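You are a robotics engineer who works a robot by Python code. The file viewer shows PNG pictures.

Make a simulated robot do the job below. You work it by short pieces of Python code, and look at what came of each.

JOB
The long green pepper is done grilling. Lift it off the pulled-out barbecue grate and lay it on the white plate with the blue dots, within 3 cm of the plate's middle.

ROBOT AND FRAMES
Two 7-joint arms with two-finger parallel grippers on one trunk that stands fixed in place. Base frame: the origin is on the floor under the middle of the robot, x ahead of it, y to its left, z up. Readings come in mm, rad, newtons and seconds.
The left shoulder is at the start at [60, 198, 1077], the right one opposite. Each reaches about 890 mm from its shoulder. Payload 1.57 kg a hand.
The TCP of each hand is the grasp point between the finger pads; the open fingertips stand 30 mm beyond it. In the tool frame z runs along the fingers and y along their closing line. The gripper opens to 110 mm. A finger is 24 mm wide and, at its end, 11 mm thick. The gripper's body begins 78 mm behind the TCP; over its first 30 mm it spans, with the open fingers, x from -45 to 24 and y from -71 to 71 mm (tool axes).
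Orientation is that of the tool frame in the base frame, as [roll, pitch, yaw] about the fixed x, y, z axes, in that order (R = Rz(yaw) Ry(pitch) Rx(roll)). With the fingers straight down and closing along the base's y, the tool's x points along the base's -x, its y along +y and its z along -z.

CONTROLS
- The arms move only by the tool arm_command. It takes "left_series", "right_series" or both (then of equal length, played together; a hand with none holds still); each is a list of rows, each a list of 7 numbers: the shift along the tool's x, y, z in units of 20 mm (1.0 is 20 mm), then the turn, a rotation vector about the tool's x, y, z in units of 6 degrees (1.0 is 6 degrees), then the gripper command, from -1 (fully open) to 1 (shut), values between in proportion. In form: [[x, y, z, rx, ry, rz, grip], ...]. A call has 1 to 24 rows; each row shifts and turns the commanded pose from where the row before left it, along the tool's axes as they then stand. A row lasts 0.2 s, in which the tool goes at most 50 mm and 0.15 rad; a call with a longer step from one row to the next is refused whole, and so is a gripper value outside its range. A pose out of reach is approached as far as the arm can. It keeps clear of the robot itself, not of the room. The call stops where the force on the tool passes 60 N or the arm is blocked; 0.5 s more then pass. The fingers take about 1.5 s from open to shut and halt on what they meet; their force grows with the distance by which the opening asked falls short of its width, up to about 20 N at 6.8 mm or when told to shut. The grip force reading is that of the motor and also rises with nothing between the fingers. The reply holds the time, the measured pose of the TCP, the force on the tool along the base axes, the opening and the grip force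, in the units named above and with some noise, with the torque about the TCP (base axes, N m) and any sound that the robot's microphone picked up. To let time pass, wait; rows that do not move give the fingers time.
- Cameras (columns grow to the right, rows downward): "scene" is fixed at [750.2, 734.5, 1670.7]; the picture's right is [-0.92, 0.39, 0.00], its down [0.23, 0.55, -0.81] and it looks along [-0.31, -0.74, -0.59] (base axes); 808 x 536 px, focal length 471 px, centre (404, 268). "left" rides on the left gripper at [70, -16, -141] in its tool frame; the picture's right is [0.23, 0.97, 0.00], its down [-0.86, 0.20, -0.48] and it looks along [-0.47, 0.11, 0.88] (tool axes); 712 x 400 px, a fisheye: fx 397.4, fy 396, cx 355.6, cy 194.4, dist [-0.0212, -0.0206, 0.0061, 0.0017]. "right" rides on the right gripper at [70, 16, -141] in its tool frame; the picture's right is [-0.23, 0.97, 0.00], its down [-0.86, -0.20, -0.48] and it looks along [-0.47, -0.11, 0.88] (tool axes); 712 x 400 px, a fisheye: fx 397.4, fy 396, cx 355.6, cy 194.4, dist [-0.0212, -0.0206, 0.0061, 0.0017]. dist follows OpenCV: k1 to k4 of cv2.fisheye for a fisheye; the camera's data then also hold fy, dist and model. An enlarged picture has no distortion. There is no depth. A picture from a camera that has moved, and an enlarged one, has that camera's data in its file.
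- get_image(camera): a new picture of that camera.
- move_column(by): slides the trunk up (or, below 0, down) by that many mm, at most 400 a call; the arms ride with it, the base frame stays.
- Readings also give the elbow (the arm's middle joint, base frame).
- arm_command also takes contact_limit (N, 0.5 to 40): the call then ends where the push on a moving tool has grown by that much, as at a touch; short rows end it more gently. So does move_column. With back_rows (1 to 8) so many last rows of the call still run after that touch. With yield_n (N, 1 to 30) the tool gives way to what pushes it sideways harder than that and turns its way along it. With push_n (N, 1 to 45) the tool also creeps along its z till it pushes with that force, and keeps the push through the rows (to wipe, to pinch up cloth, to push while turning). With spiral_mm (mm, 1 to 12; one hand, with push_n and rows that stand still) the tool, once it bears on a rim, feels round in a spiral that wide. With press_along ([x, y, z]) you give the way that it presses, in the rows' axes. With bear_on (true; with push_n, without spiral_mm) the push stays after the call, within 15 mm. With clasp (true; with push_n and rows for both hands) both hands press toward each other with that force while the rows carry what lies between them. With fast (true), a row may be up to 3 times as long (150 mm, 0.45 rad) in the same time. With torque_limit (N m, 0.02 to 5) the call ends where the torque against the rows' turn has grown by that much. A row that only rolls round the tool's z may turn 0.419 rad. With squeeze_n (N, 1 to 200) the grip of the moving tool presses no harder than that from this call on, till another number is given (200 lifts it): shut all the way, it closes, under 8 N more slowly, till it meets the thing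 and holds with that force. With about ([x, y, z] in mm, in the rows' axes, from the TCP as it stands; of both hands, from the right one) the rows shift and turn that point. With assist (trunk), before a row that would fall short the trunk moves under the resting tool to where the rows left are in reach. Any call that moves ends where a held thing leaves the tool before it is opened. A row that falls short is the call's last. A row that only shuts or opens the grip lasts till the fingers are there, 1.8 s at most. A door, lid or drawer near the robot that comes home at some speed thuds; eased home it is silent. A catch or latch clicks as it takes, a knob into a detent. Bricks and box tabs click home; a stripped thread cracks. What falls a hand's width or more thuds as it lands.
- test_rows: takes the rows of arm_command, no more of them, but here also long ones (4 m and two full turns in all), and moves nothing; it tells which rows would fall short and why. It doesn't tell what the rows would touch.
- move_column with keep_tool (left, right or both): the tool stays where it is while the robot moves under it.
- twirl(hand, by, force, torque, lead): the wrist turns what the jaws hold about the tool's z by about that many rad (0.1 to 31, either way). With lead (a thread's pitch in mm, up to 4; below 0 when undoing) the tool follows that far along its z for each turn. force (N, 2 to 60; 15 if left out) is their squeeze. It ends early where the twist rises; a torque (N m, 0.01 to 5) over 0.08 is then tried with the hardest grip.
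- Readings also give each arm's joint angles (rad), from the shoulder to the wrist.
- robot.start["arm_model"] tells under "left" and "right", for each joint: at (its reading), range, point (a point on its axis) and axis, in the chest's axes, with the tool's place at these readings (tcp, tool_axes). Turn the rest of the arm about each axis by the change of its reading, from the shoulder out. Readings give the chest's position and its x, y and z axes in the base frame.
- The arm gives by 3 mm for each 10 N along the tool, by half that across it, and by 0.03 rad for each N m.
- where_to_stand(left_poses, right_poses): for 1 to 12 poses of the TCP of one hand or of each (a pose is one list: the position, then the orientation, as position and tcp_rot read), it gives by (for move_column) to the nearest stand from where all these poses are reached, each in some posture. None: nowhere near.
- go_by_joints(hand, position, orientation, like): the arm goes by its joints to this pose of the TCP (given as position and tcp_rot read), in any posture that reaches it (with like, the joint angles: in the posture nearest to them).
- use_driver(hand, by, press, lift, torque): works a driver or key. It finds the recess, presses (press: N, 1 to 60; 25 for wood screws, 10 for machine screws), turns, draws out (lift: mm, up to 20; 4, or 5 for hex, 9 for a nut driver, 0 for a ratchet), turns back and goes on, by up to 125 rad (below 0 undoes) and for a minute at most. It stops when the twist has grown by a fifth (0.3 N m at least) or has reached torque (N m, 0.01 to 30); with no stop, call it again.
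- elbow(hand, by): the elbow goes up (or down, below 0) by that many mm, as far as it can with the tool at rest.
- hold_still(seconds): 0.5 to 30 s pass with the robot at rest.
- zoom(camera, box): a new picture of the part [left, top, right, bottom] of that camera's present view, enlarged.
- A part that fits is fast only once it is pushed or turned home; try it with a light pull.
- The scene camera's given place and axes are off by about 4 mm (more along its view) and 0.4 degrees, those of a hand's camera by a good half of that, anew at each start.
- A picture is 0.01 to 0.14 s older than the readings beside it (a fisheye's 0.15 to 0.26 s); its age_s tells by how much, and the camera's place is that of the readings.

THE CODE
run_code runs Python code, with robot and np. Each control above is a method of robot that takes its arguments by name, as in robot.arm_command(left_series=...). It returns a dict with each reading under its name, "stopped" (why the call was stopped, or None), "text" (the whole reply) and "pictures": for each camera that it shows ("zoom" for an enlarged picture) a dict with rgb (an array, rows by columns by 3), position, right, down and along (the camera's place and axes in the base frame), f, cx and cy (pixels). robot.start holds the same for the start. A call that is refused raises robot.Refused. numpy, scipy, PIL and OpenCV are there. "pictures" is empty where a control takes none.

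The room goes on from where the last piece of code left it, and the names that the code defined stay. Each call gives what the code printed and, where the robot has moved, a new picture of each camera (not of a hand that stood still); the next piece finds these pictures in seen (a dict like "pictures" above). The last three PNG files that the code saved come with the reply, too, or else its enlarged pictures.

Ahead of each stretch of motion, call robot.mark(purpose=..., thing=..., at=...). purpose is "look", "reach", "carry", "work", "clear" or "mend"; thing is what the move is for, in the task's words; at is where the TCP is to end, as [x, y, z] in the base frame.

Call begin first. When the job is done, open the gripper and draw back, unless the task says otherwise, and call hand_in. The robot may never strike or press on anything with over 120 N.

Request:
begin()

```text
The code runs in /workdir/runs/start0.
time_s: 0.0
left_position: [431.4, 198.1, 1088.8]
left_tcp_rot: [3.141, 0.002, 3.141]
left_ft_force: [0.9, -0.6, 0.0]
left_wrist_torque: [0.0, -0.01, 0.0]
left_grip_width: 109.9
left_grasp_force: 0.1
left_joint angles: [-0.244, 0.065, -0.019, 1.819, -0.347, 1.354, 0.318]
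left_elbow: [114.1, 291.3, 1366.3]
right_position: [263.1, -407.2, 1087.6]
right_tcp_rot: [3.141, 0.004, -3.141]
right_ft_force: [0.7, -0.1, -0.1]
right_wrist_torque: [0.01, 0.01, 0.01]
right_grip_width: 110.0
right_grasp_force: 0.2
right_joint angles: [0.993, -0.489, 0.337, 2.082, -0.12, 1.306, -0.658]
right_elbow: [7.0, -202.5, 1383.2]
trunk travel left (down, up): [-525.0, 65.0]
chest position: [-3.6, -0.4, 1077.8]
chest axes: [[1.0, 0.0, 0.0037], [0.0, 1.0, 0.0001], [-0.0037, -0.0001, 1.0]]
at 0 s; pictures: scene, right, left
```

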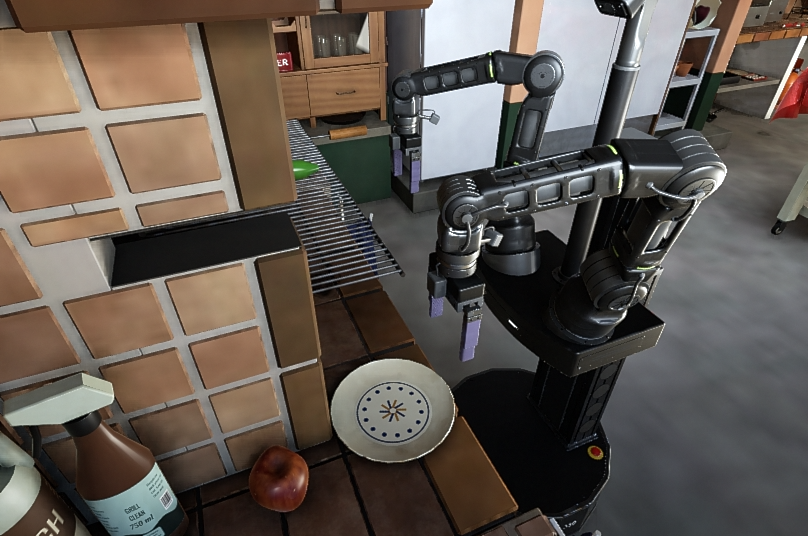

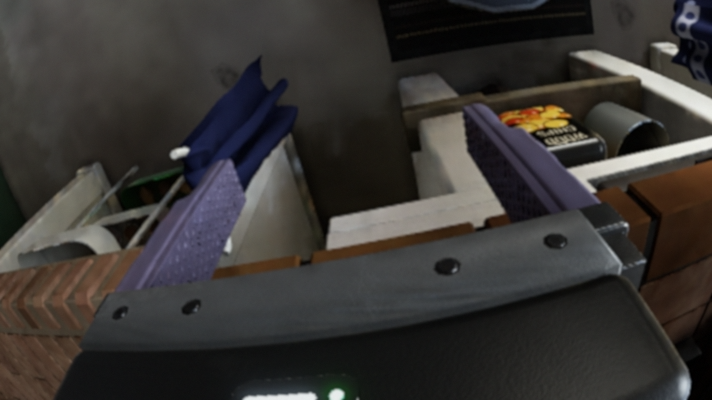

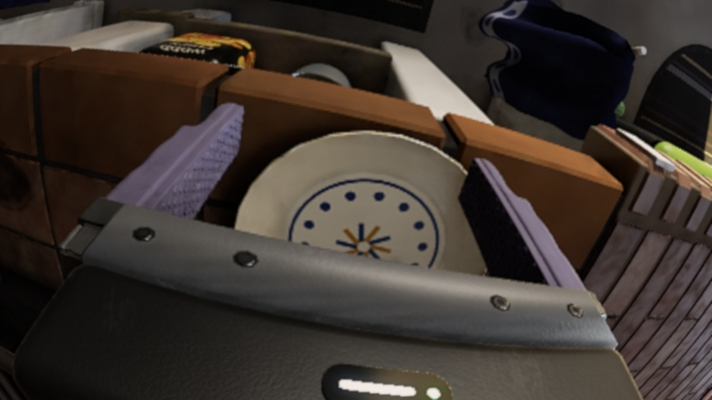

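```python
from PIL import Image
print(robot.start.keys())
for k,v in robot.start['pictures'].items():
    print(k, {kk:(vv if kk!='rgb' else vv.shape) for kk,vv in v.items()})
print(robot.start['arm_model'])
z1=robot.zoom(camera='scene',box=[250,100,450,310])
z2=robot.zoom(camera='scene',box=[270,140,350,200])
z3=robot.zoom(camera='scene',box=[300,330,490,480])
for z in (z1,z2,z3):
    print({kk:(vv if kk!='rgb' else vv.shape) for kk,vv in z['pictures']['zoom'].items()})
```

```text
dict_keys(['stopped', 'text', 'time_s', 'left_position', 'left_tcp_rot', 'left_ft_force', 'left_wrist_torque', 'left_grip_width', 'left_grasp_force', 'left_joint angles', 'left_elbow', 'right_position', 'right_tcp_rot', 'right_ft_force', 'right_wrist_torque', 'right_grip_width', 'right_grasp_force', 'right_joint angles', 'right_elbow', 'trunk travel left (down, up)', 'chest position', 'chest axes', 'pictures', 'arm_model'])
scene {'position': array([ 750.2,  734.5, 1670.7]), 'right': array([-0.9224,  0.3862,  0.    ]), 'down': array([ 0.2284,  0.5456, -0.8063]), 'along': array([-0.3114, -0.7438, -0.5915]), 'f': 470.7, 'cx': 404.0, 'cy': 268.0, 'age_s': 0.112, 'rgb': (536, 808, 3)}
right {'position': array([ 191.6, -391.9, 1228.2]), 'right': array([2.264e-01, 9.741e-01, 3.000e-04]), 'down': array([ 0.8543, -0.1987,  0.4802]), 'along': array([ 0.4678, -0.1084, -0.8771]), 'f': 397.4, 'cx': 355.6, 'cy': 194.4, 'fy': 396.0, 'dist': array([-0.0212, -0.0206,  0.0061,  0.0017]), 'model': 'fisheye', 'age_s': 0.25, 'rgb': (400, 712, 3)}
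left {'position': array([ 361.6,  180.9, 1228.5]), 'right': array([-0.2275,  0.9738, -0.0016]), 'down': array([0.8541, 0.2003, 0.48  ]), 'along': array([ 0.4678,  0.1077, -0.8773]), 'f': 397.4, 'cx': 355.6, 'cy': 194.4, 'fy': 396.0, 'dist': array([-0.0212, -0.0206,  0.0061,  0.0017]), 'model': 'fisheye', 'age_s': 0.174, 'rgb': (400, 712, 3)}
{'left': {'at': [-0.24417, 0.06475, -0.01955, 1.81916, -0.34732, 1.35472, 0.31678], 'range': [[-2.25147, 2.25147], [-1.46608, 2.05949], [-2.56563, 2.56563], [0.03491, 2.56563], [-2.86234, 2.86234], [-1.41372, 1.41372], [-3.00197, 3.00197]], 'point': [[63.5, 143.6, -151.3], [64.0, 198.6, -0.7], [70.1, 228.8, 86.4], [119.6, 291.1, 290.0], [229.9, 267.9, 299.4], [441.0, 198.6, 249.3], [440.5, 198.6, 179.3]], 'axis': [[0.0035, 0.343, 0.9393], [0.2405, 0.9115, -0.3337], [-0.0663, -0.3276, -0.9425], [0.2215, 0.9162, -0.334], [-0.9268, 0.3043, 0.2203], [0.3115, 0.9502, -0.0021], [0.0064, 0.0001, 1.0]], 'slides': [False, False, False, False, False, False, False], 'tcp': [439.4, 198.6, 6.3], 'tool_axes': [[-1.0, 0.0, 0.0064], [0.0, 1.0, -0.0001], [-0.0064, -0.0001, -1.0]]}, 'right': {'at': [0.99379, -0.48852, 0.33632, 2.08235, -0.12095, 1.30533, -0.65781], 'range': [[-2.25147, 2.25147], [-1.46608, 2.05949], [-2.56563, 2.56563], [0.03491, 2.56563], [-2.86234, 2.86234], [-1.41372, 1.41372], [-3.00197, 3.00197]], 'point': [[63.5, -143.3, -151.2], [64.0, -198.3, -0.7], [40.7, -192.1, 88.5], [12.7, -200.7, 305.2], [99.4, -273.2, 311.1], [272.9, -407.6, 250.2], [272.5, -407.6, 180.2]], 'axis': [[-0.0035, 0.3428, -0.9394], [0.8388, 0.5124, 0.1839], [-0.2524, 0.0669, 0.9653], [0.6327, 0.7662, 0.1124], [0.762, -0.59, -0.267], [0.6114, 0.7913, -0.0039], [-0.0062, -0.0001, -1.0]], 'slides': [False, False, False, False, False, False, False], 'tcp': [271.4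, -407.6, 7.2], 'tool_axes': [[-1.0, -0.0001, 0.0062], [-0.0001, 1.0, -0.0001], [-0.0062, -0.0001, -1.0]]}}
{'position': array([ 750.2,  734.5, 1670.7]), 'right': array([-0.9224,  0.3862,  0.    ]), 'down': array([ 0.2284,  0.5456, -0.8063]), 'along': array([-0.3114, -0.7438, -0.5915]), 'f': 1201.5, 'cx': 541.8, 'cy': 428.8, 'age_s': 0.112, 'rgb': (536, 808, 3)}
{'position': array([ 750.2,  734.5, 1670.7]), 'right': array([-0.9224,  0.3862,  0.    ]), 'down': array([ 0.2284,  0.5456, -0.8063]), 'along': array([-0.3114, -0.7438, -0.5915]), 'f': 4205.1, 'cx': 1243.7, 'cy': 1143.5, 'age_s': 0.112, 'rgb': (536, 808, 3)}
{'position': array([ 750.2,  734.5, 1670.7]), 'right': array([-0.9224,  0.3862,  0.    ]), 'down': array([ 0.2284,  0.5456, -0.8063]), 'along': array([-0.3114, -0.7438, -0.5915]), 'f': 1682.0, 'cx': 436.2, 'cy': -221.5, 'age_s': 0.112, 'rgb': (536, 808, 3)}
at 0 s; pictures: 002_zoom.png, 003_zoom.png, 004_zoom.png
```

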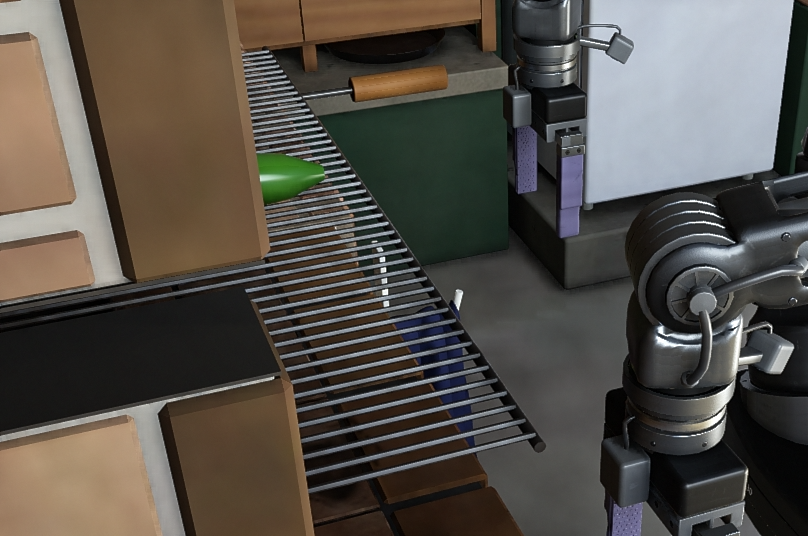

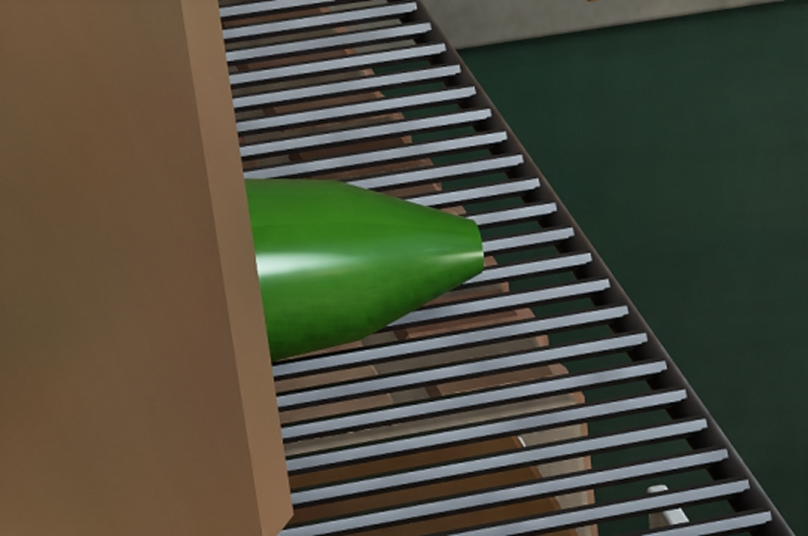

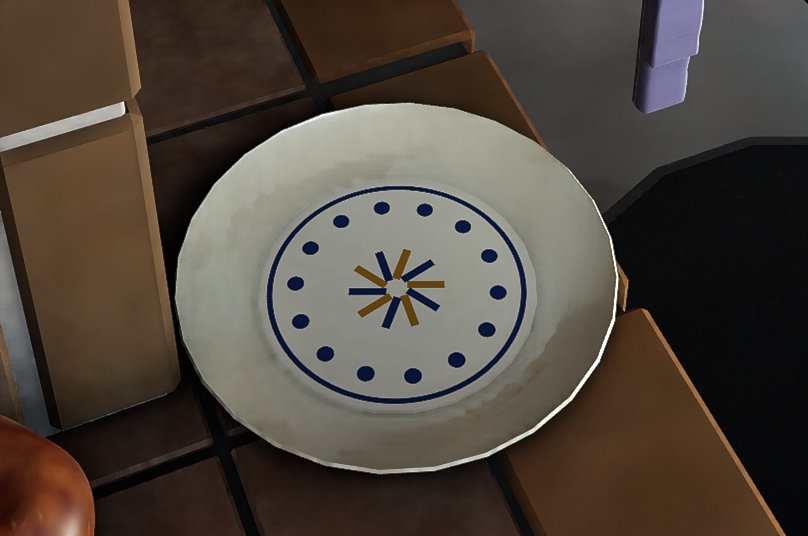

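```python
import cv2
from scipy.spatial.transform import Rotation as Rot
np.set_printoptions(precision=3,suppress=True)
def ray(c,u,v):
    if c.get('model')=='fisheye':
        K=np.array([[c['f'],0,c['cx']],[0,c['fy'],c['cy']],[0,0,1]])
        x,y=cv2.fisheye.undistortPoints(np.array([[[u,v]]],float),K,np.array(c['dist'],float))[0,0]
    else:
        x,y=(u-c['cx'])/c['f'],(v-c['cy'])/c['f']
    d=x*np.array(c['right'])+y*np.array(c['down'])+np.array(c['along'])
    return np.array(c['position'],float),d/np.linalg.norm(d)
def tri(*rays):
    A=np.zeros((3,3));b=np.zeros(3)
    for o,d in rays:
        M=np.eye(3)-np.outer(d,d);A+=M;b+=M@o
    p=np.linalg.solve(A,b)
    return p,[float(np.linalg.norm(np.cross(p-o,d))) for o,d in rays]
def onz(c,u,v,z,ax=2):
    o,d=ray(c,u,v);return o+d*(z-o[ax])/d[ax]
def proj(c,P):
    P=np.atleast_2d(P)-np.array(c['position'])
    X=np.stack([P@np.array(c['right']),P@np.array(c['down']),P@np.array(c['along'])],1)
    if c.get('model')=='fisheye':
        r=np.hypot(X[:,0],X[:,1]);th=np.arctan2(r,X[:,2]);k=c['dist']
        td=th*(1+k[0]*th**2+k[1]*th**4+k[2]*th**6+k[3]*th**8)
        return np.stack([c['cx']+c['f']*td*X[:,0]/r,c['cy']+c['fy']*td*X[:,1]/r],1)
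    return np.stack([c['cx']+c['f']*X[:,0]/X[:,2],c['cy']+c['f']*X[:,1]/X[:,2]],1)
S=robot.start['pictures']['scene'];L0=robot.start['pictures']['left'];R0=robot.start['pictures']['right']
Z1,Z2,Z3=[z['pictures']['zoom'] for z in (z1,z2,z3)]
print('plate',tri(ray(Z3,397,288),ray(L0,363,246)))
for z in (950,1000,1050,1100,1150):
    print(z,'corner near',onz(Z1,540,445,z),'far',onz(Z1,268,50,z),'pepper tip',onz(Z2,483,247,z+15),'pillar',onz(Z1,266,257,z))
zl=robot.zoom(camera='left',box=[200,50,520,290])
zs=robot.zoom(camera='scene',box=[150,0,480,220])
zs2=robot.zoom(camera='scene',box=[230,220,560,536])
```

```text
plate (array([559.091, 231.181, 951.795]), [2.2476317149848355, 2.247631714984891])
950 corner near [ 382.967 -147.301  950.   ] far [  380.102 -1410.364   950.   ] pepper tip [ 425.217 -829.573  965.   ] pillar [ 549.938 -643.408  950.   ]
1000 corner near [ 408.445  -86.124 1000.   ] far [  405.778 -1261.56   1000.   ] pepper tip [ 448.242 -718.755 1015.   ] pillar [ 563.832 -547.813 1000.   ]
1050 corner near [ 433.922  -24.948 1050.   ] far [  431.455 -1112.756  1050.   ] pepper tip [ 471.268 -607.938 1065.   ] pillar [ 577.725 -452.218 1050.   ]
1100 corner near [ 459.4     36.229 1100.   ] far [ 457.131 -963.952 1100.   ] pepper tip [ 494.293 -497.121 1115.   ] pillar [ 591.619 -356.623 1100.   ]
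1150 corner near [ 484.877   97.406 1150.   ] far [ 482.807 -815.147 1150.   ] pepper tip [ 517.319 -386.304 1165.   ] pillar [ 605.512 -261.028 1150.   ]
at 0 s; pictures: 005_zoom.png, 006_zoom.png, 007_zoom.png
```

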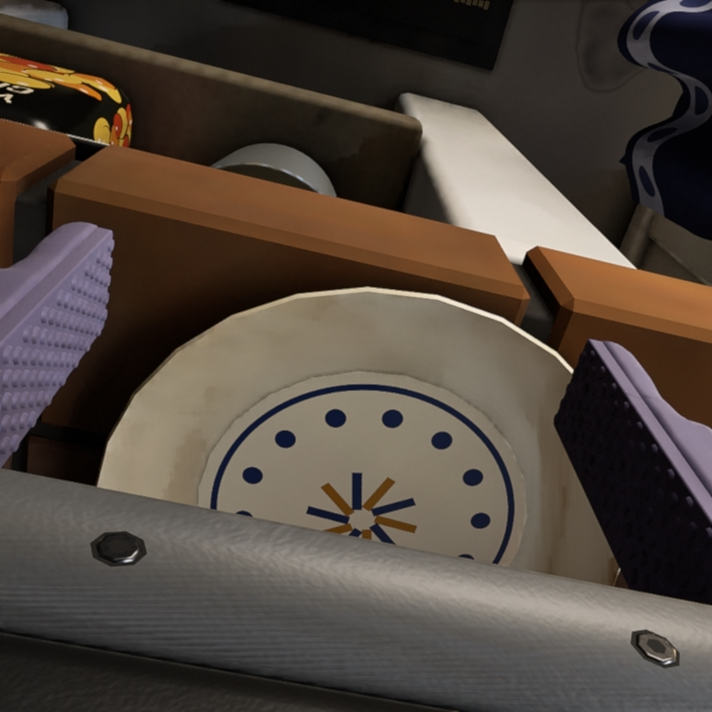

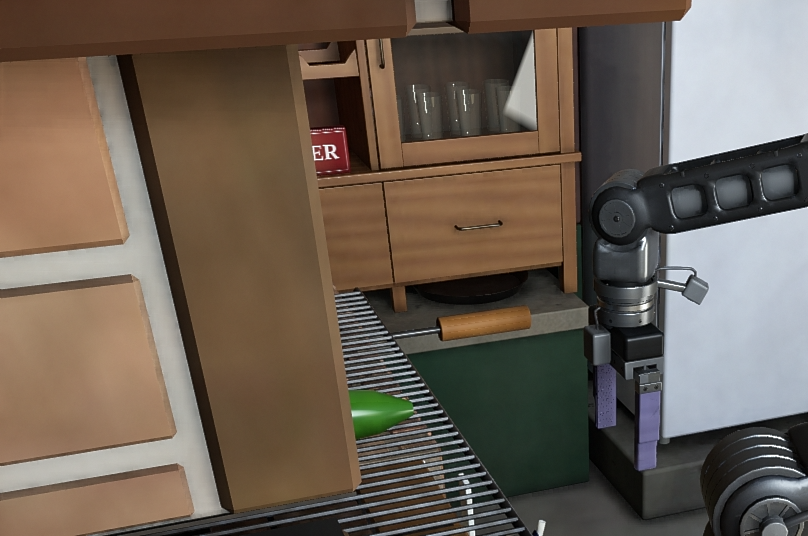

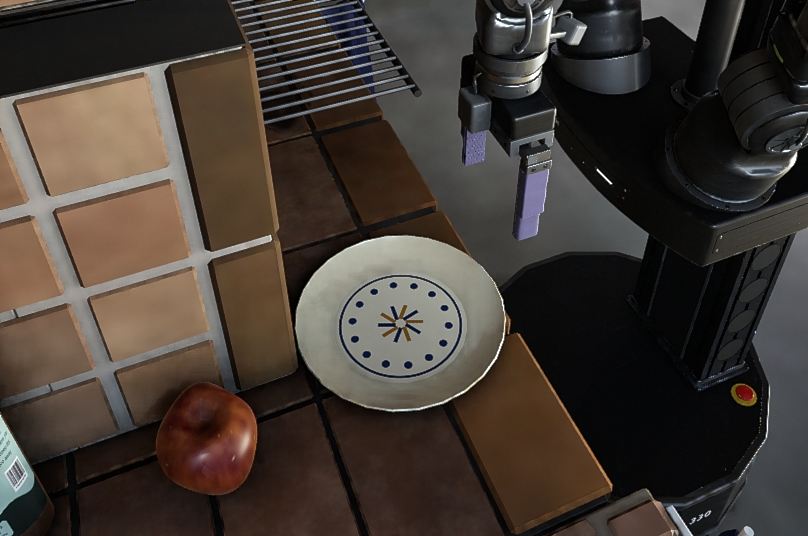

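```python
ZL=zl['pictures']['zoom'];ZS=zs['pictures']['zoom'];ZS2=zs2['pictures']['zoom']
print('plate',tri(ray(Z3,397,288),ray(ZL,361,521)))
for z in (940,947):
    print('pillar base',onz(Z3,178,388,z),onz(Z3,62,428,z),onz(ZS2,100,437,z))
    print('counter edge',onz(ZS2,610,487,z),onz(ZS2,519,334,z),onz(ZS2,436,200,z),onz(ZS2,385,121,z))
print('rim',[onz(Z3,*p,970) for p in [(176,290),(617,280),(400,103),(390,473)]])
yw=onz(Z3,170,392,945)[1]
print(yw)
for nm,c,p in [('top lower pillar',Z1,(283,378)),('black plate near',Z1,(280,376)),('upper pillar bottom',Z1,(264,257)),('upper pillar top',ZS,(295,45)),('hood corner',ZS,(688,18))]:
    print(nm,onz(c,*p,yw,1))
xp=onz(Z3,178,388,945)[0]
for nm,c,p in [('top lower pillar',Z1,(288,378)),('black plate far',Z1,(246,290)),('upper pillar bottom',Z1,(268,250)),('upper pillar top',ZS,(298,45))]:
    print(nm,'on x',onz(c,*p,xp,0))
for z in (1150,1175,1200,1225,1250):
    print(z,'corner near',onz(Z1,540,445,z),'far',onz(Z1,268,50,z),'pepper tip',onz(Z2,483,247,z+15),'handle',onz(Z1,304,97,z),onz(Z1,447,76,z))
```

```text
plate (array([559.622, 232.098, 953.365]), [2.042912283625198, 2.0429122836251916])
pillar base [678.228 233.921 940.   ] [735.637 233.498 940.   ] [872.584 230.841 940.   ]
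counter edge [446.795 461.244 940.   ] [444.384 283.138 940.   ] [445.329  61.945 940.   ] [ 448.839 -114.037  940.   ]
pillar base [678.917 238.717 947.   ] [735.776 238.297 947.   ] [871.412 235.665 947.   ]
counter edge [449.702 463.861 947.   ] [447.314 287.462 947.   ] [448.25   68.388 947.   ] [ 451.726 -105.908  947.   ]
rim [array([667.082, 200.515, 970.   ]), array([461.759, 279.993, 970.   ]), array([518.073, 127.786, 970.   ]), array([604.85 , 333.427, 970.   ])]
237.9809415333525
top lower pillar [ 678.721  237.981 1345.116]
black plate near [ 679.999  237.981 1346.614]
upper pillar bottom [ 678.925  237.981 1411.184]
upper pillar top [ 676.151  237.981 1599.401]
hood corner [ 511.507  237.981 1600.286]
top lower pillar on x [ 678.72   253.988 1355.015]
black plate far on x [ 678.72   152.119 1348.902]
upper pillar bottom on x [ 678.72   251.767 1421.397]
upper pillar top on x [ 678.72   262.316 1602.835]
1150 corner near [ 484.877   97.406 1150.   ] far [ 482.807 -815.147 1150.   ] pepper tip [ 517.319 -386.304 1165.   ] handle [ 479.269 -636.165 1150.   ] [ 301.506 -637.145 1150.   ]
1175 corner near [ 497.616  127.994 1175.   ] far [ 495.645 -740.745 1175.   ] pepper tip [ 528.832 -330.896 1190.   ] handle [ 492.277 -570.356 1175.   ] [ 323.049 -571.29  1175.   ]
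1200 corner near [ 510.355  158.582 1200.   ] far [ 508.483 -666.343 1200.   ] pepper tip [ 540.345 -275.487 1215.   ] handle [ 505.285 -504.547 1200.   ] [ 344.592 -505.434 1200.   ]
1225 corner near [ 523.093  189.171 1225.   ] far [ 521.322 -591.941 1225.   ] pepper tip [ 551.857 -220.079 1240.   ] handle [ 518.293 -438.738 1225.   ] [ 366.135 -439.578 1225.   ]
1250 corner near [ 535.832  219.759 1250.   ] far [ 534.16  -517.539 1250.   ] pepper tip [ 563.37 -164.67 1265.  ] handle [ 531.301 -372.93  1250.   ] [ 387.678 -373.722 1250.   ]
at 0 s; pictures: none, as the robot has not moved
```

```python
za=robot.zoom(camera='scene',box=[275,105,385,180])
zb=robot.zoom(camera='scene',box=[80,180,330,320])
zc=robot.zoom(camera='left',box=[0,180,160,400])
def Rtool(pitch,yaw,roll=0):
    # pitch: fingers lean forward from straight down; yaw about base z
    Rd=np.diag([-1.,1,-1])
    return Rot.from_euler('z',yaw,degrees=True).as_matrix()@Rot.from_euler('x',roll,degrees=True).as_matrix()@Rot.from_euler('y',-pitch,degrees=True).as_matrix()@Rd
def pose(p,R): return list(map(float,p))+list(map(float,Rot.from_matrix(R).as_euler('xyz')))
print(Rtool(35,0))
for pt in (20,30,40,50):
    print(pt,'R',robot.where_to_stand(right_poses=[pose([610,-340,1195],Rtool(pt,-9)),pose([590,-340,1260],Rtool(pt,-9)),pose([559,231,975],Rtool(pt,10))])['text'])
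    print(pt,'L',robot.where_to_stand(left_poses=[pose([610,-340,1195],Rtool(pt,-9)),pose([559,231,975],Rtool(pt,0))])['text'])
```

```text
[[-0.819  0.     0.574]
 [ 0.     1.     0.   ]
 [-0.574  0.    -0.819]]
20 R by: None
20 L by: None
30 R by: None
30 L by: None
40 R by: None
40 L by: None
50 R by: 0.0
50 L by: None
at 0 s; pictures: scene, 008_zoom.png, 009_zoom.png, 010_zoom.png
```

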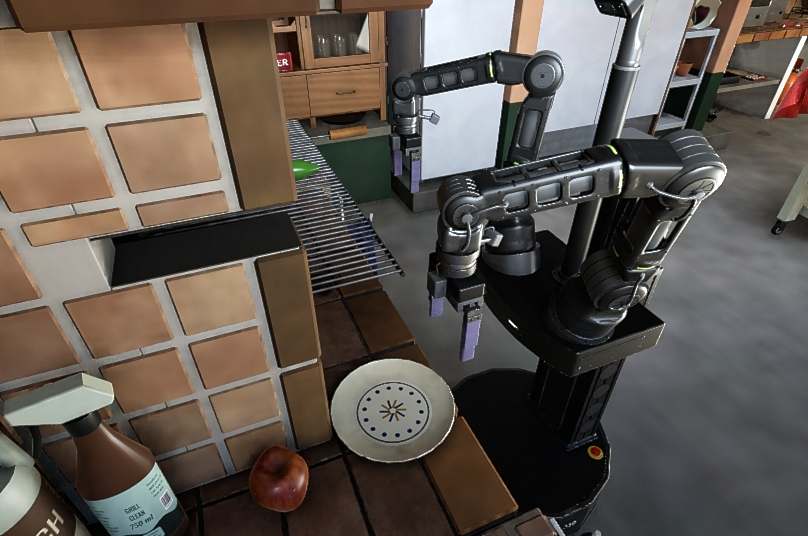

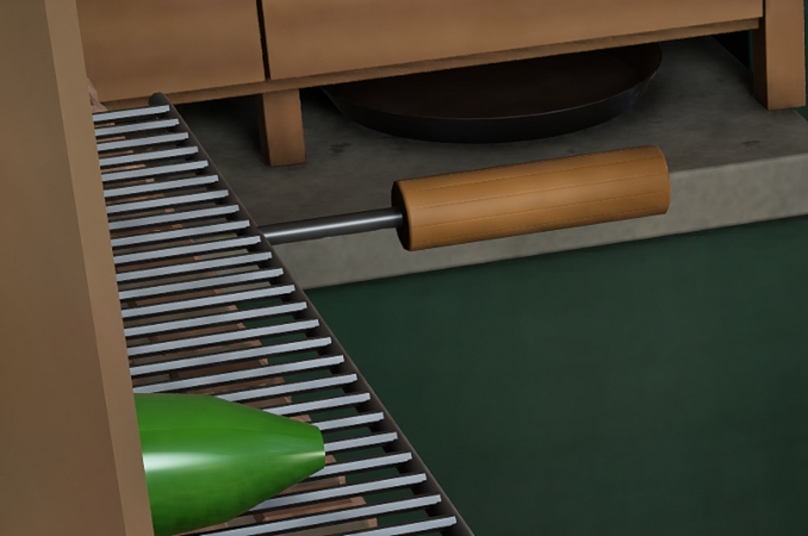

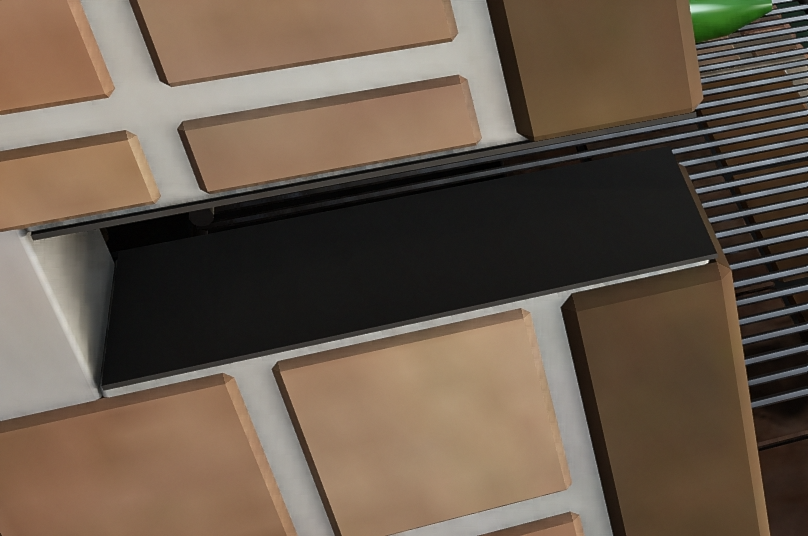

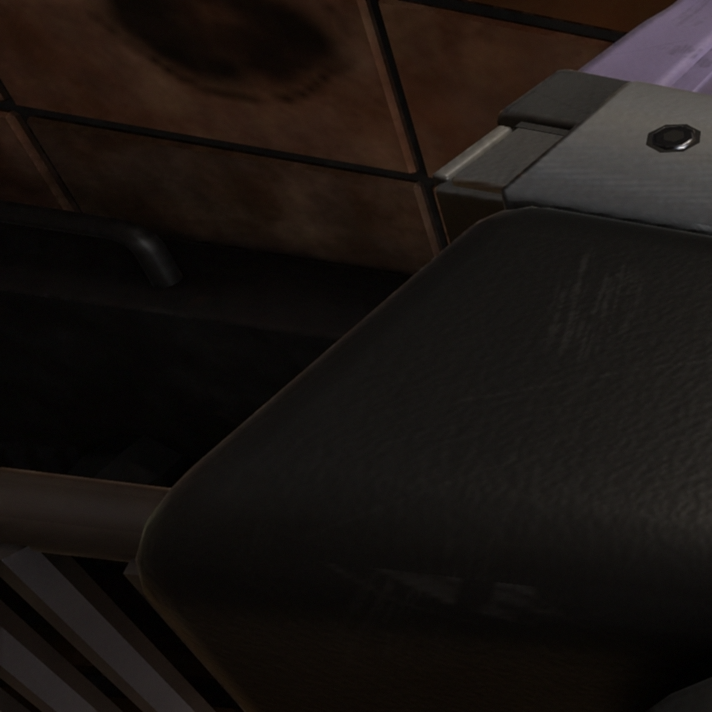

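```python
ZA,ZB,ZC=[z['pictures']['zoom'] for z in (za,zb,zc)]
o,d1=ray(Z1,540,445);_,d2=ray(ZA,158,100)
n=np.cross(d1,d2)
for p in [(2,510),(140,522)]:
    oo,dd=ray(ZC,*p);t=(o-oo)@n/(dd@n);print(oo+t*dd)
zg=(oo+t*dd)[2]
print('near',onz(Z1,540,445,zg),'far',onz(ZA,158,100,zg),'handle',onz(ZA,266,234,zg),onz(ZA,402,215,zg),onz(ZA,665,178,zg))
print('back bar',onz(ZB,202,217,zg))
for h in (15,25,35):
    print(h,'tip',onz(Z2,481,246,zg+h),'mid',onz(Z2,258,270,zg+h))
o,da=ray(Z2,245,179);_,db=ray(Z2,272,361)
print('diam',np.arccos(da@db)*np.linalg.norm(onz(Z2,258,270,zg+28)-o))
```

```text
[ 497.632   53.099 1175.003]
[ 497.454   70.596 1174.661]
near [ 497.443  127.579 1174.661] far [ 497.612 -748.699 1174.661] handle [ 492.01  -573.431 1174.661] [ 436.18  -572.717 1174.661] [ 324.052 -571.568 1174.661]
back bar [ 921.832 -192.747 1174.661]
15 tip [ 529.015 -332.494 1189.661] mid [ 588.389 -340.616 1189.661]
25 tip [ 533.613 -310.313 1199.661] mid [ 591.753 -318.266 1199.661]
35 tip [ 538.211 -288.132 1209.661] mid [ 595.117 -295.916 1209.661]
diam 47.01047211666928
at 0 s; pictures: none, as the robot has not moved
```

```python
from scipy.optimize import least_squares
AM=robot.start['arm_model']
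def fk(side,q,st=robot.start,dz=0):
    m=AM[side];R=np.eye(3);t=np.zeros(3);pts=[]
    for i in range(7):
        p=np.array(m['point'][i]);a=np.array(m['axis'][i]);a=a/np.linalg.norm(a)
        pts.append(R@p+t)
        Ri=Rot.from_rotvec(a*(q[i]-m['at'][i])).as_matrix()
        t=R@(p-Ri@p)+t;R=R@Ri
    C=np.array(st['chest axes']).T;c=np.array(st['chest position'])+[0,0,dz]
    return C@(R@np.array(m['tcp'])+t)+c, C@R@np.array(m['tool_axes']).T, np.array(pts)@C.T+c
print(fk('right',robot.start['right_joint angles']))
for nm,p,yaws in [('grasp',[620,-308,1208],[-8]),('lift',[600,-305,1270],[-8]),('look',[450,-290,1290],[-8]),('over',[500,0,1270],[0]),('plate',[559,231,985],[0,15,30])]:
    for yw_ in yaws:
        print(nm,yw_,[(pt,robot.where_to_stand(right_poses=[pose(p,Rtool(pt,yw_))])['text']) for pt in (30,35,40,45,50,55)])
```

```text
(array([ 268.121, -407.524, 1086.297]), array([[-1.   , -0.001, -0.002],
       [-0.001,  1.   ,  0.   ],
       [ 0.002,  0.   , -1.   ]]), array([[  60.459, -143.685,  926.821],
       [  60.403, -198.7  , 1077.317],
       [  36.722, -192.488, 1166.417],
       [   7.83 , -201.023, 1383.004],
       [  94.595, -273.409, 1389.339],
       [ 268.535, -407.63 , 1329.303],
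       [ 268.448, -407.6  , 1259.302]]))
grasp -8 [(30, 'by: 0.0'), (35, 'by: 0.0'), (40, 'by: 0.0'), (45, 'by: 0.0'), (50, 'by: 0.0'), (55, 'by: 0.0')]
lift -8 [(30, 'by: 0.0'), (35, 'by: 0.0'), (40, 'by: 0.0'), (45, 'by: 0.0'), (50, 'by: 0.0'), (55, 'by: 0.0')]
look -8 [(30, 'by: 0.0'), (35, 'by: 0.0'), (40, 'by: 0.0'), (45, 'by: 0.0'), (50, 'by: 0.0'), (55, 'by: 0.0')]
over 0 [(30, 'by: 0.0'), (35, 'by: 0.0'), (40, 'by: 0.0'), (45, 'by: 0.0'), (50, 'by: 0.0'), (55, 'by: 0.0')]
plate 0 [(30, 'by: None'), (35, 'by: None'), (40, 'by: None'), (45, 'by: None'), (50, 'by: None'), (55, 'by: None')]
plate 15 [(30, 'by: None'), (35, 'by: None'), (40, 'by: None'), (45, 'by: None'), (50, 'by: None'), (55, 'by: 0.0')]
plate 30 [(30, 'by: None'), (35, 'by: None'), (40, 'by: None'), (45, 'by: None'), (50, 'by: None'), (55, 'by: None')]
at 0 s; pictures: scene
```

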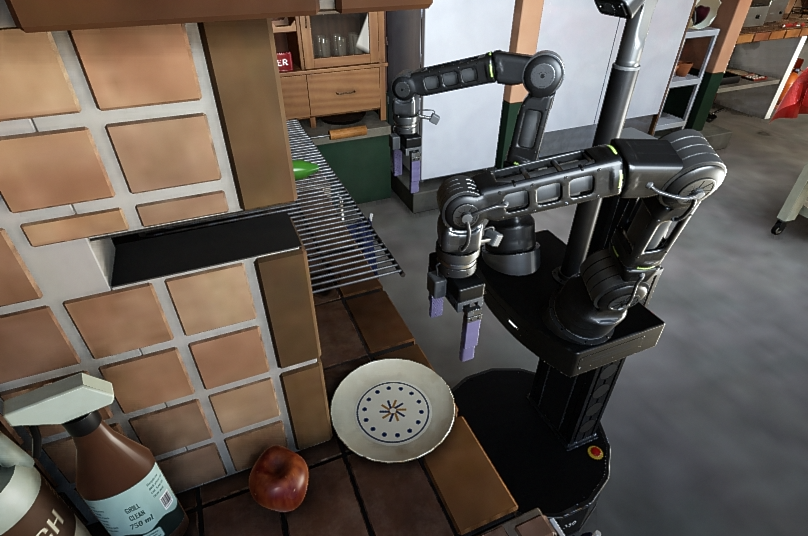

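```python
lp=pose([300,460,1100],Rtool(0,0))
for yw_ in (0,15,30):
    print(yw_,[(pt,robot.where_to_stand(left_poses=[lp],right_poses=[pose([559,231,985],Rtool(pt,yw_))])['text']) for pt in (30,35,40,45,50)])
def ik(side,p,R,q0,st=robot.start,w=0.02):
    rg=np.array(AM[side]['range'])
    def f(q):
        P,RR,_=fk(side,q,st)
        return np.r_[(P-p)/100,Rot.from_matrix(RR@R.T).as_rotvec()*3,w*(q-q0)]
    s=least_squares(f,np.clip(q0,rg[:,0]+1e-3,rg[:,1]-1e-3),bounds=(rg[:,0],rg[:,1]))
    return s.x,np.linalg.norm(s.fun[:6])
for pt in (35,45):
    q=np.array(robot.start['right_joint angles'])
    for p,R in [([330,-370,1200],Rtool(pt/2,-4)),([470,-290,1290],Rtool(pt,-8)),([620,-308,1208],Rtool(pt,-8)),([600,-305,1270],Rtool(pt,-8)),([520,-100,1270],Rtool(pt,0)),([470,100,1260],Rtool(pt,10)),([470,230,1230],Rtool(pt,10)),([520,235,1100],Rtool(pt,10)),([559,231,980],Rtool(pt,10))]:
        q,e=ik('right',np.array(p),R,q)
        _,_,pts=fk('right',q)
        print(pt,p,q,round(e,3),'elbow',pts[3].round(),'wrist',pts[5].round())
```

```text
0 [(30, 'by: None'), (35, 'by: None'), (40, 'by: None'), (45, 'by: None'), (50, 'by: None')]
15 [(30, 'by: None'), (35, 'by: None'), (40, 'by: None'), (45, 'by: None'), (50, 'by: None')]
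30 [(30, 'by: None'), (35, 'by: None'), (40, 'by: None'), (45, 'by: None'), (50, 'by: None')]
35 [330, -370, 1200] [ 0.914 -0.594  0.377  1.88   0.069  1.363 -0.532] 0.0 elbow [ -17. -177. 1377.] wrist [ 257. -365. 1432.]
35 [470, -290, 1290] [ 1.08  -0.498  0.828  1.608  0.12   1.174 -0.16 ] 0.0 elbow [  25. -180. 1385.] wrist [ 332. -271. 1489.]
35 [620, -308, 1208] [ 0.548  0.221  0.75   1.377 -0.69   1.081  0.344] 0.001 elbow [ 153. -326. 1345.] wrist [ 482. -289. 1407.]
35 [600, -305, 1270] [ 0.499  0.201  0.779  1.226 -0.675  1.255  0.303] 0.0 elbow [ 149. -318. 1350.] wrist [ 462. -286. 1469.]
35 [520, -100, 1270] [ 0.249  0.109  0.945  1.524 -0.739  1.293  0.682] 0.0 elbow [ 121. -289. 1368.] wrist [ 381. -100. 1469.]
35 [470, 100, 1260] [-0.438  0.419  0.722  1.374 -0.917  1.414  0.959] 0.001 elbow [ 186. -211. 1361.] wrist [ 333.   76. 1459.]
35 [470, 230, 1230] [-0.918  0.749  0.302  0.984 -0.85   1.414  0.985] 0.001 elbow [ 195.  -87. 1334.] wrist [ 333.  206. 1429.]
35 [520, 235, 1100] [-0.812  0.819  0.246  1.235 -0.916  1.102  1.121] 0.0 elbow [ 225.  -87. 1315.] wrist [ 383.  211. 1299.]
35 [559, 231, 980] [-0.753  0.966  0.161  1.32  -1.021  0.863  1.244] 0.0 elbow [ 256.  -69. 1280.] wrist [ 422.  207. 1179.]
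45 [330, -370, 1200] [ 0.878 -0.649  0.319  1.942  0.112  1.287 -0.571] 0.0 elbow [ -32. -168. 1372.] wrist [ 237. -364. 1425.]
45 [470, -290, 1290] [ 0.979 -0.618  0.693  1.795  0.234  0.951 -0.254] 0.0 elbow [  -7. -157. 1377.] wrist [ 300. -266. 1462.]
45 [620, -308, 1208] [ 0.65   0.075  0.753  1.599 -0.668  0.78   0.384] 0.001 elbow [ 115. -313. 1361.] wrist [ 450. -284. 1380.]
45 [600, -305, 1270] [ 0.631  0.024  0.776  1.471 -0.582  0.938  0.305] 0.0 elbow [ 102. -303. 1366.] wrist [ 430. -281. 1442.]
45 [520, -100, 1270] [ 0.466 -0.085  1.052  1.72  -0.692  1.014  0.698] 0.0 elbow [  67. -275. 1378.] wrist [ 348. -100. 1442.]
45 [470, 100, 1260] [-0.242  0.379  0.967  1.573 -1.126  1.317  1.125] 0.0 elbow [ 183. -237. 1360.] wrist [ 301.   70. 1432.]
45 [470, 230, 1230] [-0.673  0.739  0.745  1.228 -1.286  1.414  1.227] 0.0 elbow [ 223. -120. 1330.] wrist [ 301.  200. 1402.]
45 [520, 235, 1100] [-0.565  0.848  0.657  1.426 -1.425  1.177  1.419] 0.0 elbow [ 260. -118. 1301.] wrist [ 351.  205. 1272.]
45 [559, 231, 980] [-0.51   1.009  0.543  1.483 -1.617  1.008  1.596] 0.0 elbow [ 293. -103. 1259.] wrist [ 390.  201. 1152.]
at 0 s; pictures: scene
```

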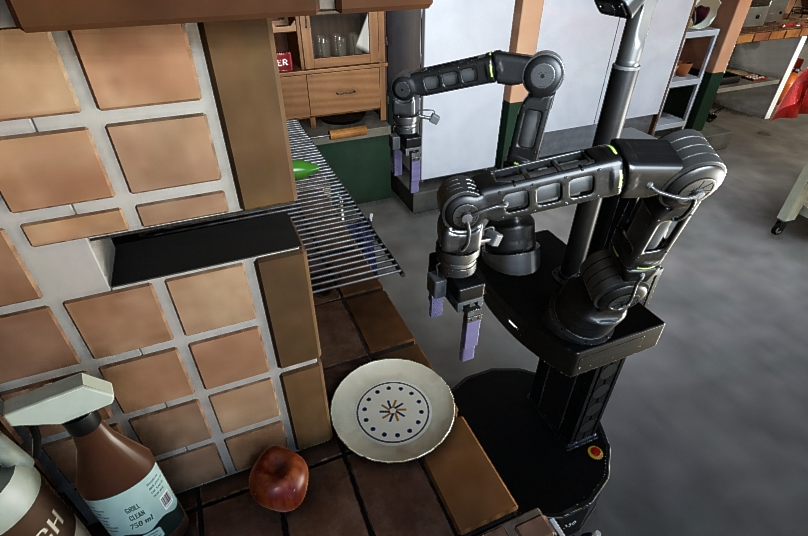

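```python
def cur(st,side):
    return np.array(st[side+'_position'],float),Rot.from_euler('xyz',st[side+'_tcp_rot']).as_matrix()
def rows_from(p0,R0_,poses,grips):
    rows=[];p,R=np.array(p0,float),R0_
    if np.isscalar(grips): grips=[grips]*len(poses)
    for (P,RR),g in zip(poses,grips):
        d=R.T@(np.array(P,float)-p)/20
        rv=Rot.from_matrix(R.T@RR).as_rotvec(degrees=True)/6
        rows.append([*map(float,d),*map(float,rv),float(g)]);p,R=np.array(P,float),RR
    return rows
st=robot.start
for pt in (35,45):
    W=[([330,-370,1220],Rtool(pt/2,-4)),([470,-290,1290],Rtool(pt,-8)),([620,-308,1208],Rtool(pt,-8)),([600,-305,1270],Rtool(pt,-8)),([520,-100,1270],Rtool(pt,0)),([490,100,1260],Rtool(pt,5)),([490,230,1230],Rtool(pt,5)),([520,235,1100],Rtool(pt,5)),([559,231,980],Rtool(pt,5))]
    WL=[([300,480,1090],Rtool(0,0))]*len(W)
    r=robot.test_rows(right_series=rows_from(*cur(st,'right'),W,-1),left_series=rows_from(*cur(st,'left'),WL,-1))
    print(pt,r['text'])
```

```text
35 every row is in reach
45 every row is in reach
at 0 s; pictures: scene
```

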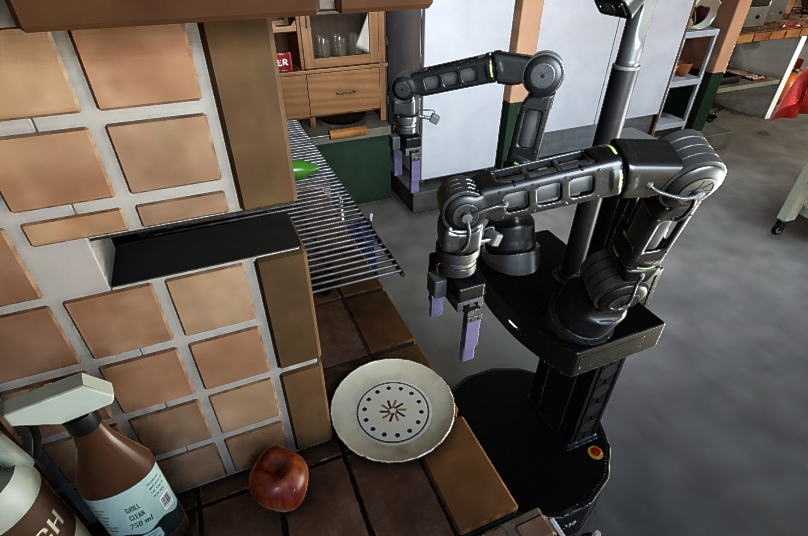

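```python
from scipy.interpolate import PchipInterpolator, CubicSpline
from scipy.spatial.transform import Slerp
def path(W,n,ease=0.25,rot_w=250):
    P=np.array([w[0] for w in W],float);Rs=Rot.from_matrix(np.array([w[1] for w in W]))
    seg=[max(np.linalg.norm(P[i+1]-P[i]),rot_w*(Rs[i].inv()*Rs[i+1]).magnitude(),1e-3) for i in range(len(W)-1)]
    s=np.r_[0,np.cumsum(seg)];s/=s[-1]
    sp=PchipInterpolator(s,P);sl=Slerp(s,Rs)
    t=(np.arange(n)+.5)/n
    v=np.minimum(1,np.minimum(t,1-t)/ease) if ease else np.ones(n)
    u=np.clip(np.cumsum(v)/v.sum(),0,1)
    return [(sp(x),sl(x).as_matrix()) for x in u]
def chk(rows):
    a=np.array(rows);print('max step mm',20*np.linalg.norm(a[:,:3],axis=1).max(),'rad',np.radians(6)*np.linalg.norm(a[:,3:6],axis=1).max())
c0=cur(st,'right')
pre=[505,-292,1290]
ps=path([c0,([360,-355,1225],Rtool(22,-4)),(pre,Rtool(40,-8))],12)
rows=rows_from(*c0,ps,-1);chk(rows)
t=robot.test_rows(right_series=rows)['text'];print(t)
if t.startswith('every row'):
    robot.mark(purpose='reach',thing='long green pepper',at=pre)
    st=robot.arm_command(right_series=rows);print(st['text'])
```

```text
max step mm 39.68360146799827 rad 0.0846162426646968
every row is in reach
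time_s: 3.5
left_position: [431.5, 198.3, 1088.6]
left_tcp_rot: [3.141, 0.002, 3.141]
left_ft_force: [0.8, 0.9, 0.3]
left_wrist_torque: [-0.01, -0.01, 0.0]
left_grip_width: 109.9
left_grasp_force: 0.1
left_joint angles: [-0.244, 0.063, -0.019, 1.82, -0.347, 1.353, 0.318]
left_elbow: [116.2, 293.5, 1366.3]
right_position: [508.0, -291.1, 1288.8]
right_tcp_rot: [3.139, 0.7, 3.0]
right_ft_force: [0.3, -0.4, -0.5]
right_wrist_torque: [-0.02, 0.0, 0.02]
right_grip_width: 110.0
right_grasp_force: 0.0
right_joint angles: [1.101, -0.407, 0.922, 1.6, 0.033, 1.028, -0.084]
right_elbow: [38.4, -200.7, 1385.8]
right joints allow a turn about the tool's z of: [3.665, -3.142]
trunk travel left (down, up): [-525.0, 65.0]
chest position: [-3.3, -0.3, 1077.9]
chest axes: [[1.0, 0.0, 0.0034], [0.0, 1.0, 0.0], [-0.0034, 0.0, 1.0]]
at 4 s; pictures: scene, right
```

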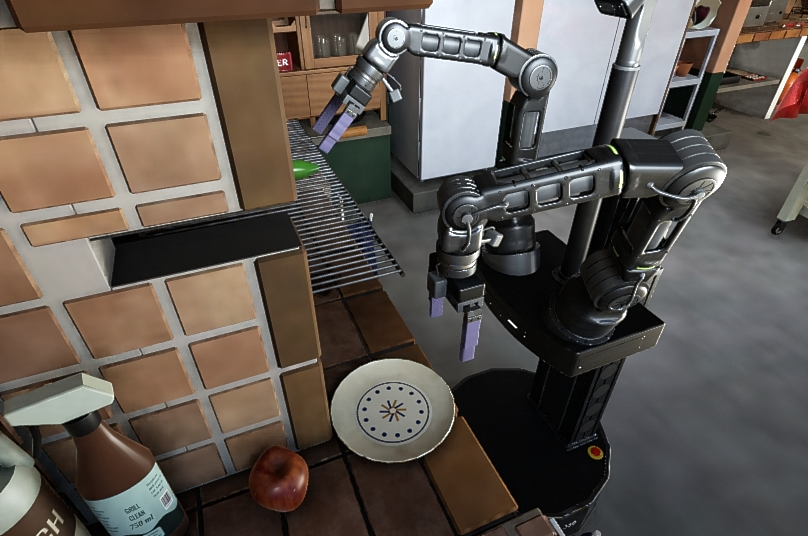

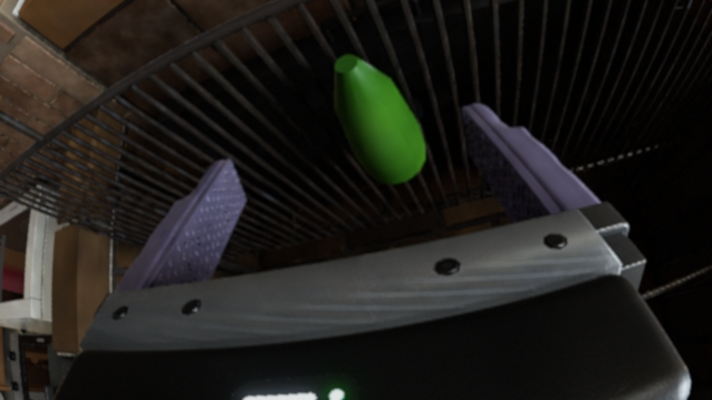

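```python
R1=seen['right']
zr=robot.zoom(camera='right',box=[290,30,470,210]);ZR=zr['pictures']['zoom']
im=(255*(ZR['rgb']/255.)**0.6).astype(np.uint8)
Image.fromarray(im).save('zr.png')
```

```text
at 4 s; pictures: zr.png
```

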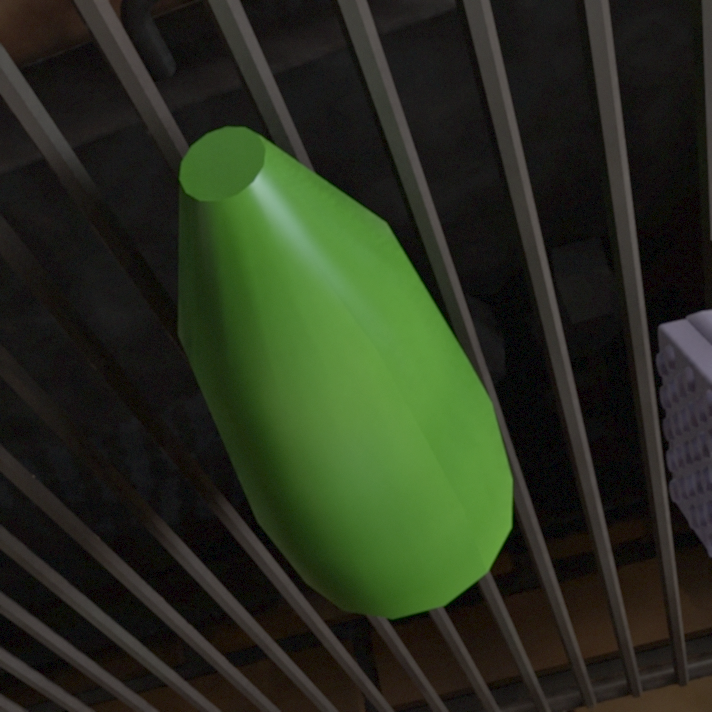

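```python
tip,e=tri(ray(ZR,222,164),ray(Z2,479,246));print('tip',tip,e)
for a,b in [((178,333),(387,222)),((258,523),(493,403)),((305,583),(513,487))]:
    m=(np.array(a)+b)/2
    P=onz(ZR,*m,tip[2]);o,da=ray(ZR,*a);_,db=ray(ZR,*b)
    print(P,'diam',np.arccos(da@db)*np.linalg.norm(P-o))
print('ring1',tri(ray(ZR,282,277),ray(Z2,362,257)))
def mask(c):
    a=c['rgb'].astype(int);m=((a[...,1]>a[...,0]*1.25)&(a[...,1]>a[...,2]*1.9)&(a[...,1]>8)).astype(np.uint8)
    m=cv2.morphologyEx(m,cv2.MORPH_OPEN,np.ones((5,5)))
    n,l,s,_=cv2.connectedComponentsWithStats(m);return (l==1+np.argmax(s[1:,4])).astype(np.uint8)
def cont(m): return max(cv2.findContours(m,cv2.RETR_EXTERNAL,cv2.CHAIN_APPROX_NONE)[0],key=len)[:,0].astype(float)
cR=cont(mask(ZR));cS=cont(mask(Z2))
def model(x):
    t=x[:3];yaw,el=x[3:5];ax=np.array([np.cos(el)*np.cos(yaw),np.cos(el)*np.sin(yaw),np.sin(el)])
    u=np.cross([0,0,1],ax);u/=np.linalg.norm(u);v=np.cross(ax,u)
    ss=np.r_[0,x[5:9]];rr=x[9:14];th=np.linspace(0,2*np.pi,48,endpoint=False)
    return np.concatenate([t+s*ax+r*(np.outer(np.cos(th),u)+np.outer(np.sin(th),v)) for s,r in zip(ss,rr)]),ax
angR=np.linspace(0,2*np.pi,90,endpoint=False);angS=np.radians(np.linspace(-84,70,40))
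DR=np.stack([np.cos(angR),np.sin(angR)]);DS=np.stack([np.cos(angS),np.sin(angS)])
x0=np.r_[tip,-0.1,0,35,85,120,135,7,19,24,23,14]
def res(x):
    P,_=model(x)
    return np.r_[(proj(ZR,P)@DR).max(0)-(cR@DR).max(0),(proj(Z2,P)@DS).max(0)-(cS@DS).max(0),0.05*(x-x0)[5:]]
s=least_squares(res,x0);print(s.x,np.degrees(s.x[3:5]),np.std(s.fun))
im2=im.copy()
for p in proj(ZR,model(s.x)[0]): cv2.circle(im2,tuple(map(int,p)),1,(255,0,0),-1)
Image.fromarray(im2).save('fit.png')
```

```text
tip [ 536.149 -294.223 1205.076] [2.105998816177083, 2.105998816177148]
[ 563.813 -292.82  1205.076] diam 39.20667091490366
[ 634.471 -293.703 1205.076] diam 55.31912167307577
[ 672.806 -294.741 1205.076] diam 53.57342796151119
ring1 (array([ 566.579, -294.428, 1206.306]), [3.0422986257233737, 3.042298625723193])
[ 537.838 -294.438 1202.812    0.036    0.143   31.244   76.402  101.879
  131.665    8.42    20.793   25.733   23.722    5.655] [2.086 8.199] 5.88048055081601
at 4 s; pictures: fit.png
```

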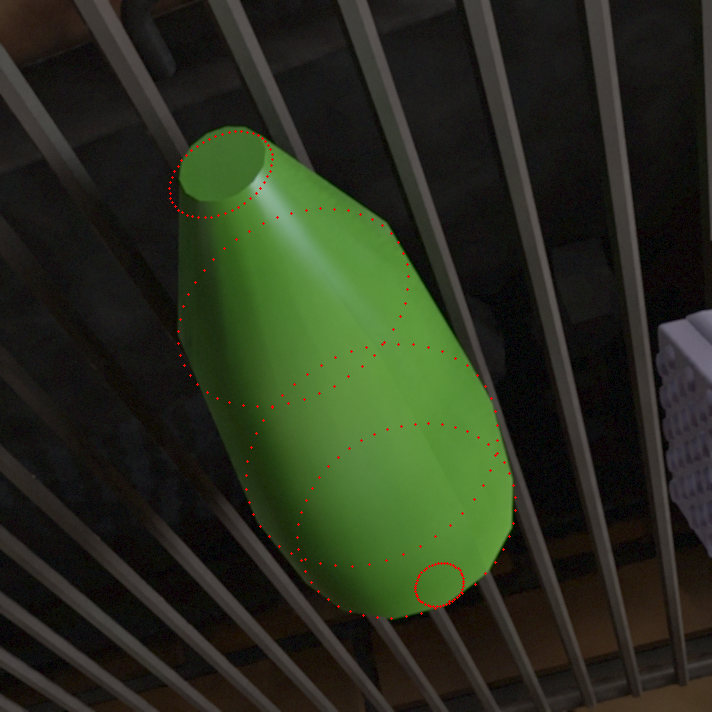

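```python
x0=np.r_[tip,0,0.02,30,85,125,140,7,19,26,25,14,0,0]
def res(x):
    P,_=model(x)
    return np.r_[(proj(ZR,P)@DR).max(0)-(cR@DR).max(0),((proj(Z2,P)+x[14:16])@DS).max(0)-(cS@DS).max(0),0.15*(x-x0)[5:14],0.1*x[14:16]]
s=least_squares(res,x0);print(s.x,np.degrees(s.x[3:5]),np.std(s.fun))
P,ax=model(s.x);print('lowest',P[:,2].min(),'top',P[:,2].max(),'xmax',P[:,0].max())
fit0=s.x.copy()
im2=im.copy()
for p in proj(ZR,P): cv2.circle(im2,tuple(map(int,p)),1,(255,0,0),-1)
Image.fromarray(im2).save('fit.png')
zg_=robot.zoom(camera='right',box=[120,0,300,120]);ZG=zg_['pictures']['zoom']
Image.fromarray((255*(ZG['rgb']/255.)**0.6).astype(np.uint8)).save('zg.png')
zh=robot.zoom(camera='scene',box=[375,250,425,285]);ZH=zh['pictures']['zoom']
Image.fromarray(ZH['rgb']).save('zh.png')
```

```text
[ 532.444 -292.904 1205.142    0.006    0.061   33.063   86.925  114.135
  119.515    6.625   20.118   26.341   24.873   22.232  -23.175   -5.551] [0.317 3.51 ] 0.8068794558034408
lowest 1184.1718552016387 top 1236.955586839437 xmax 653.0982186816664
at 4 s; pictures: fit.png, zg.png, zh.png
```

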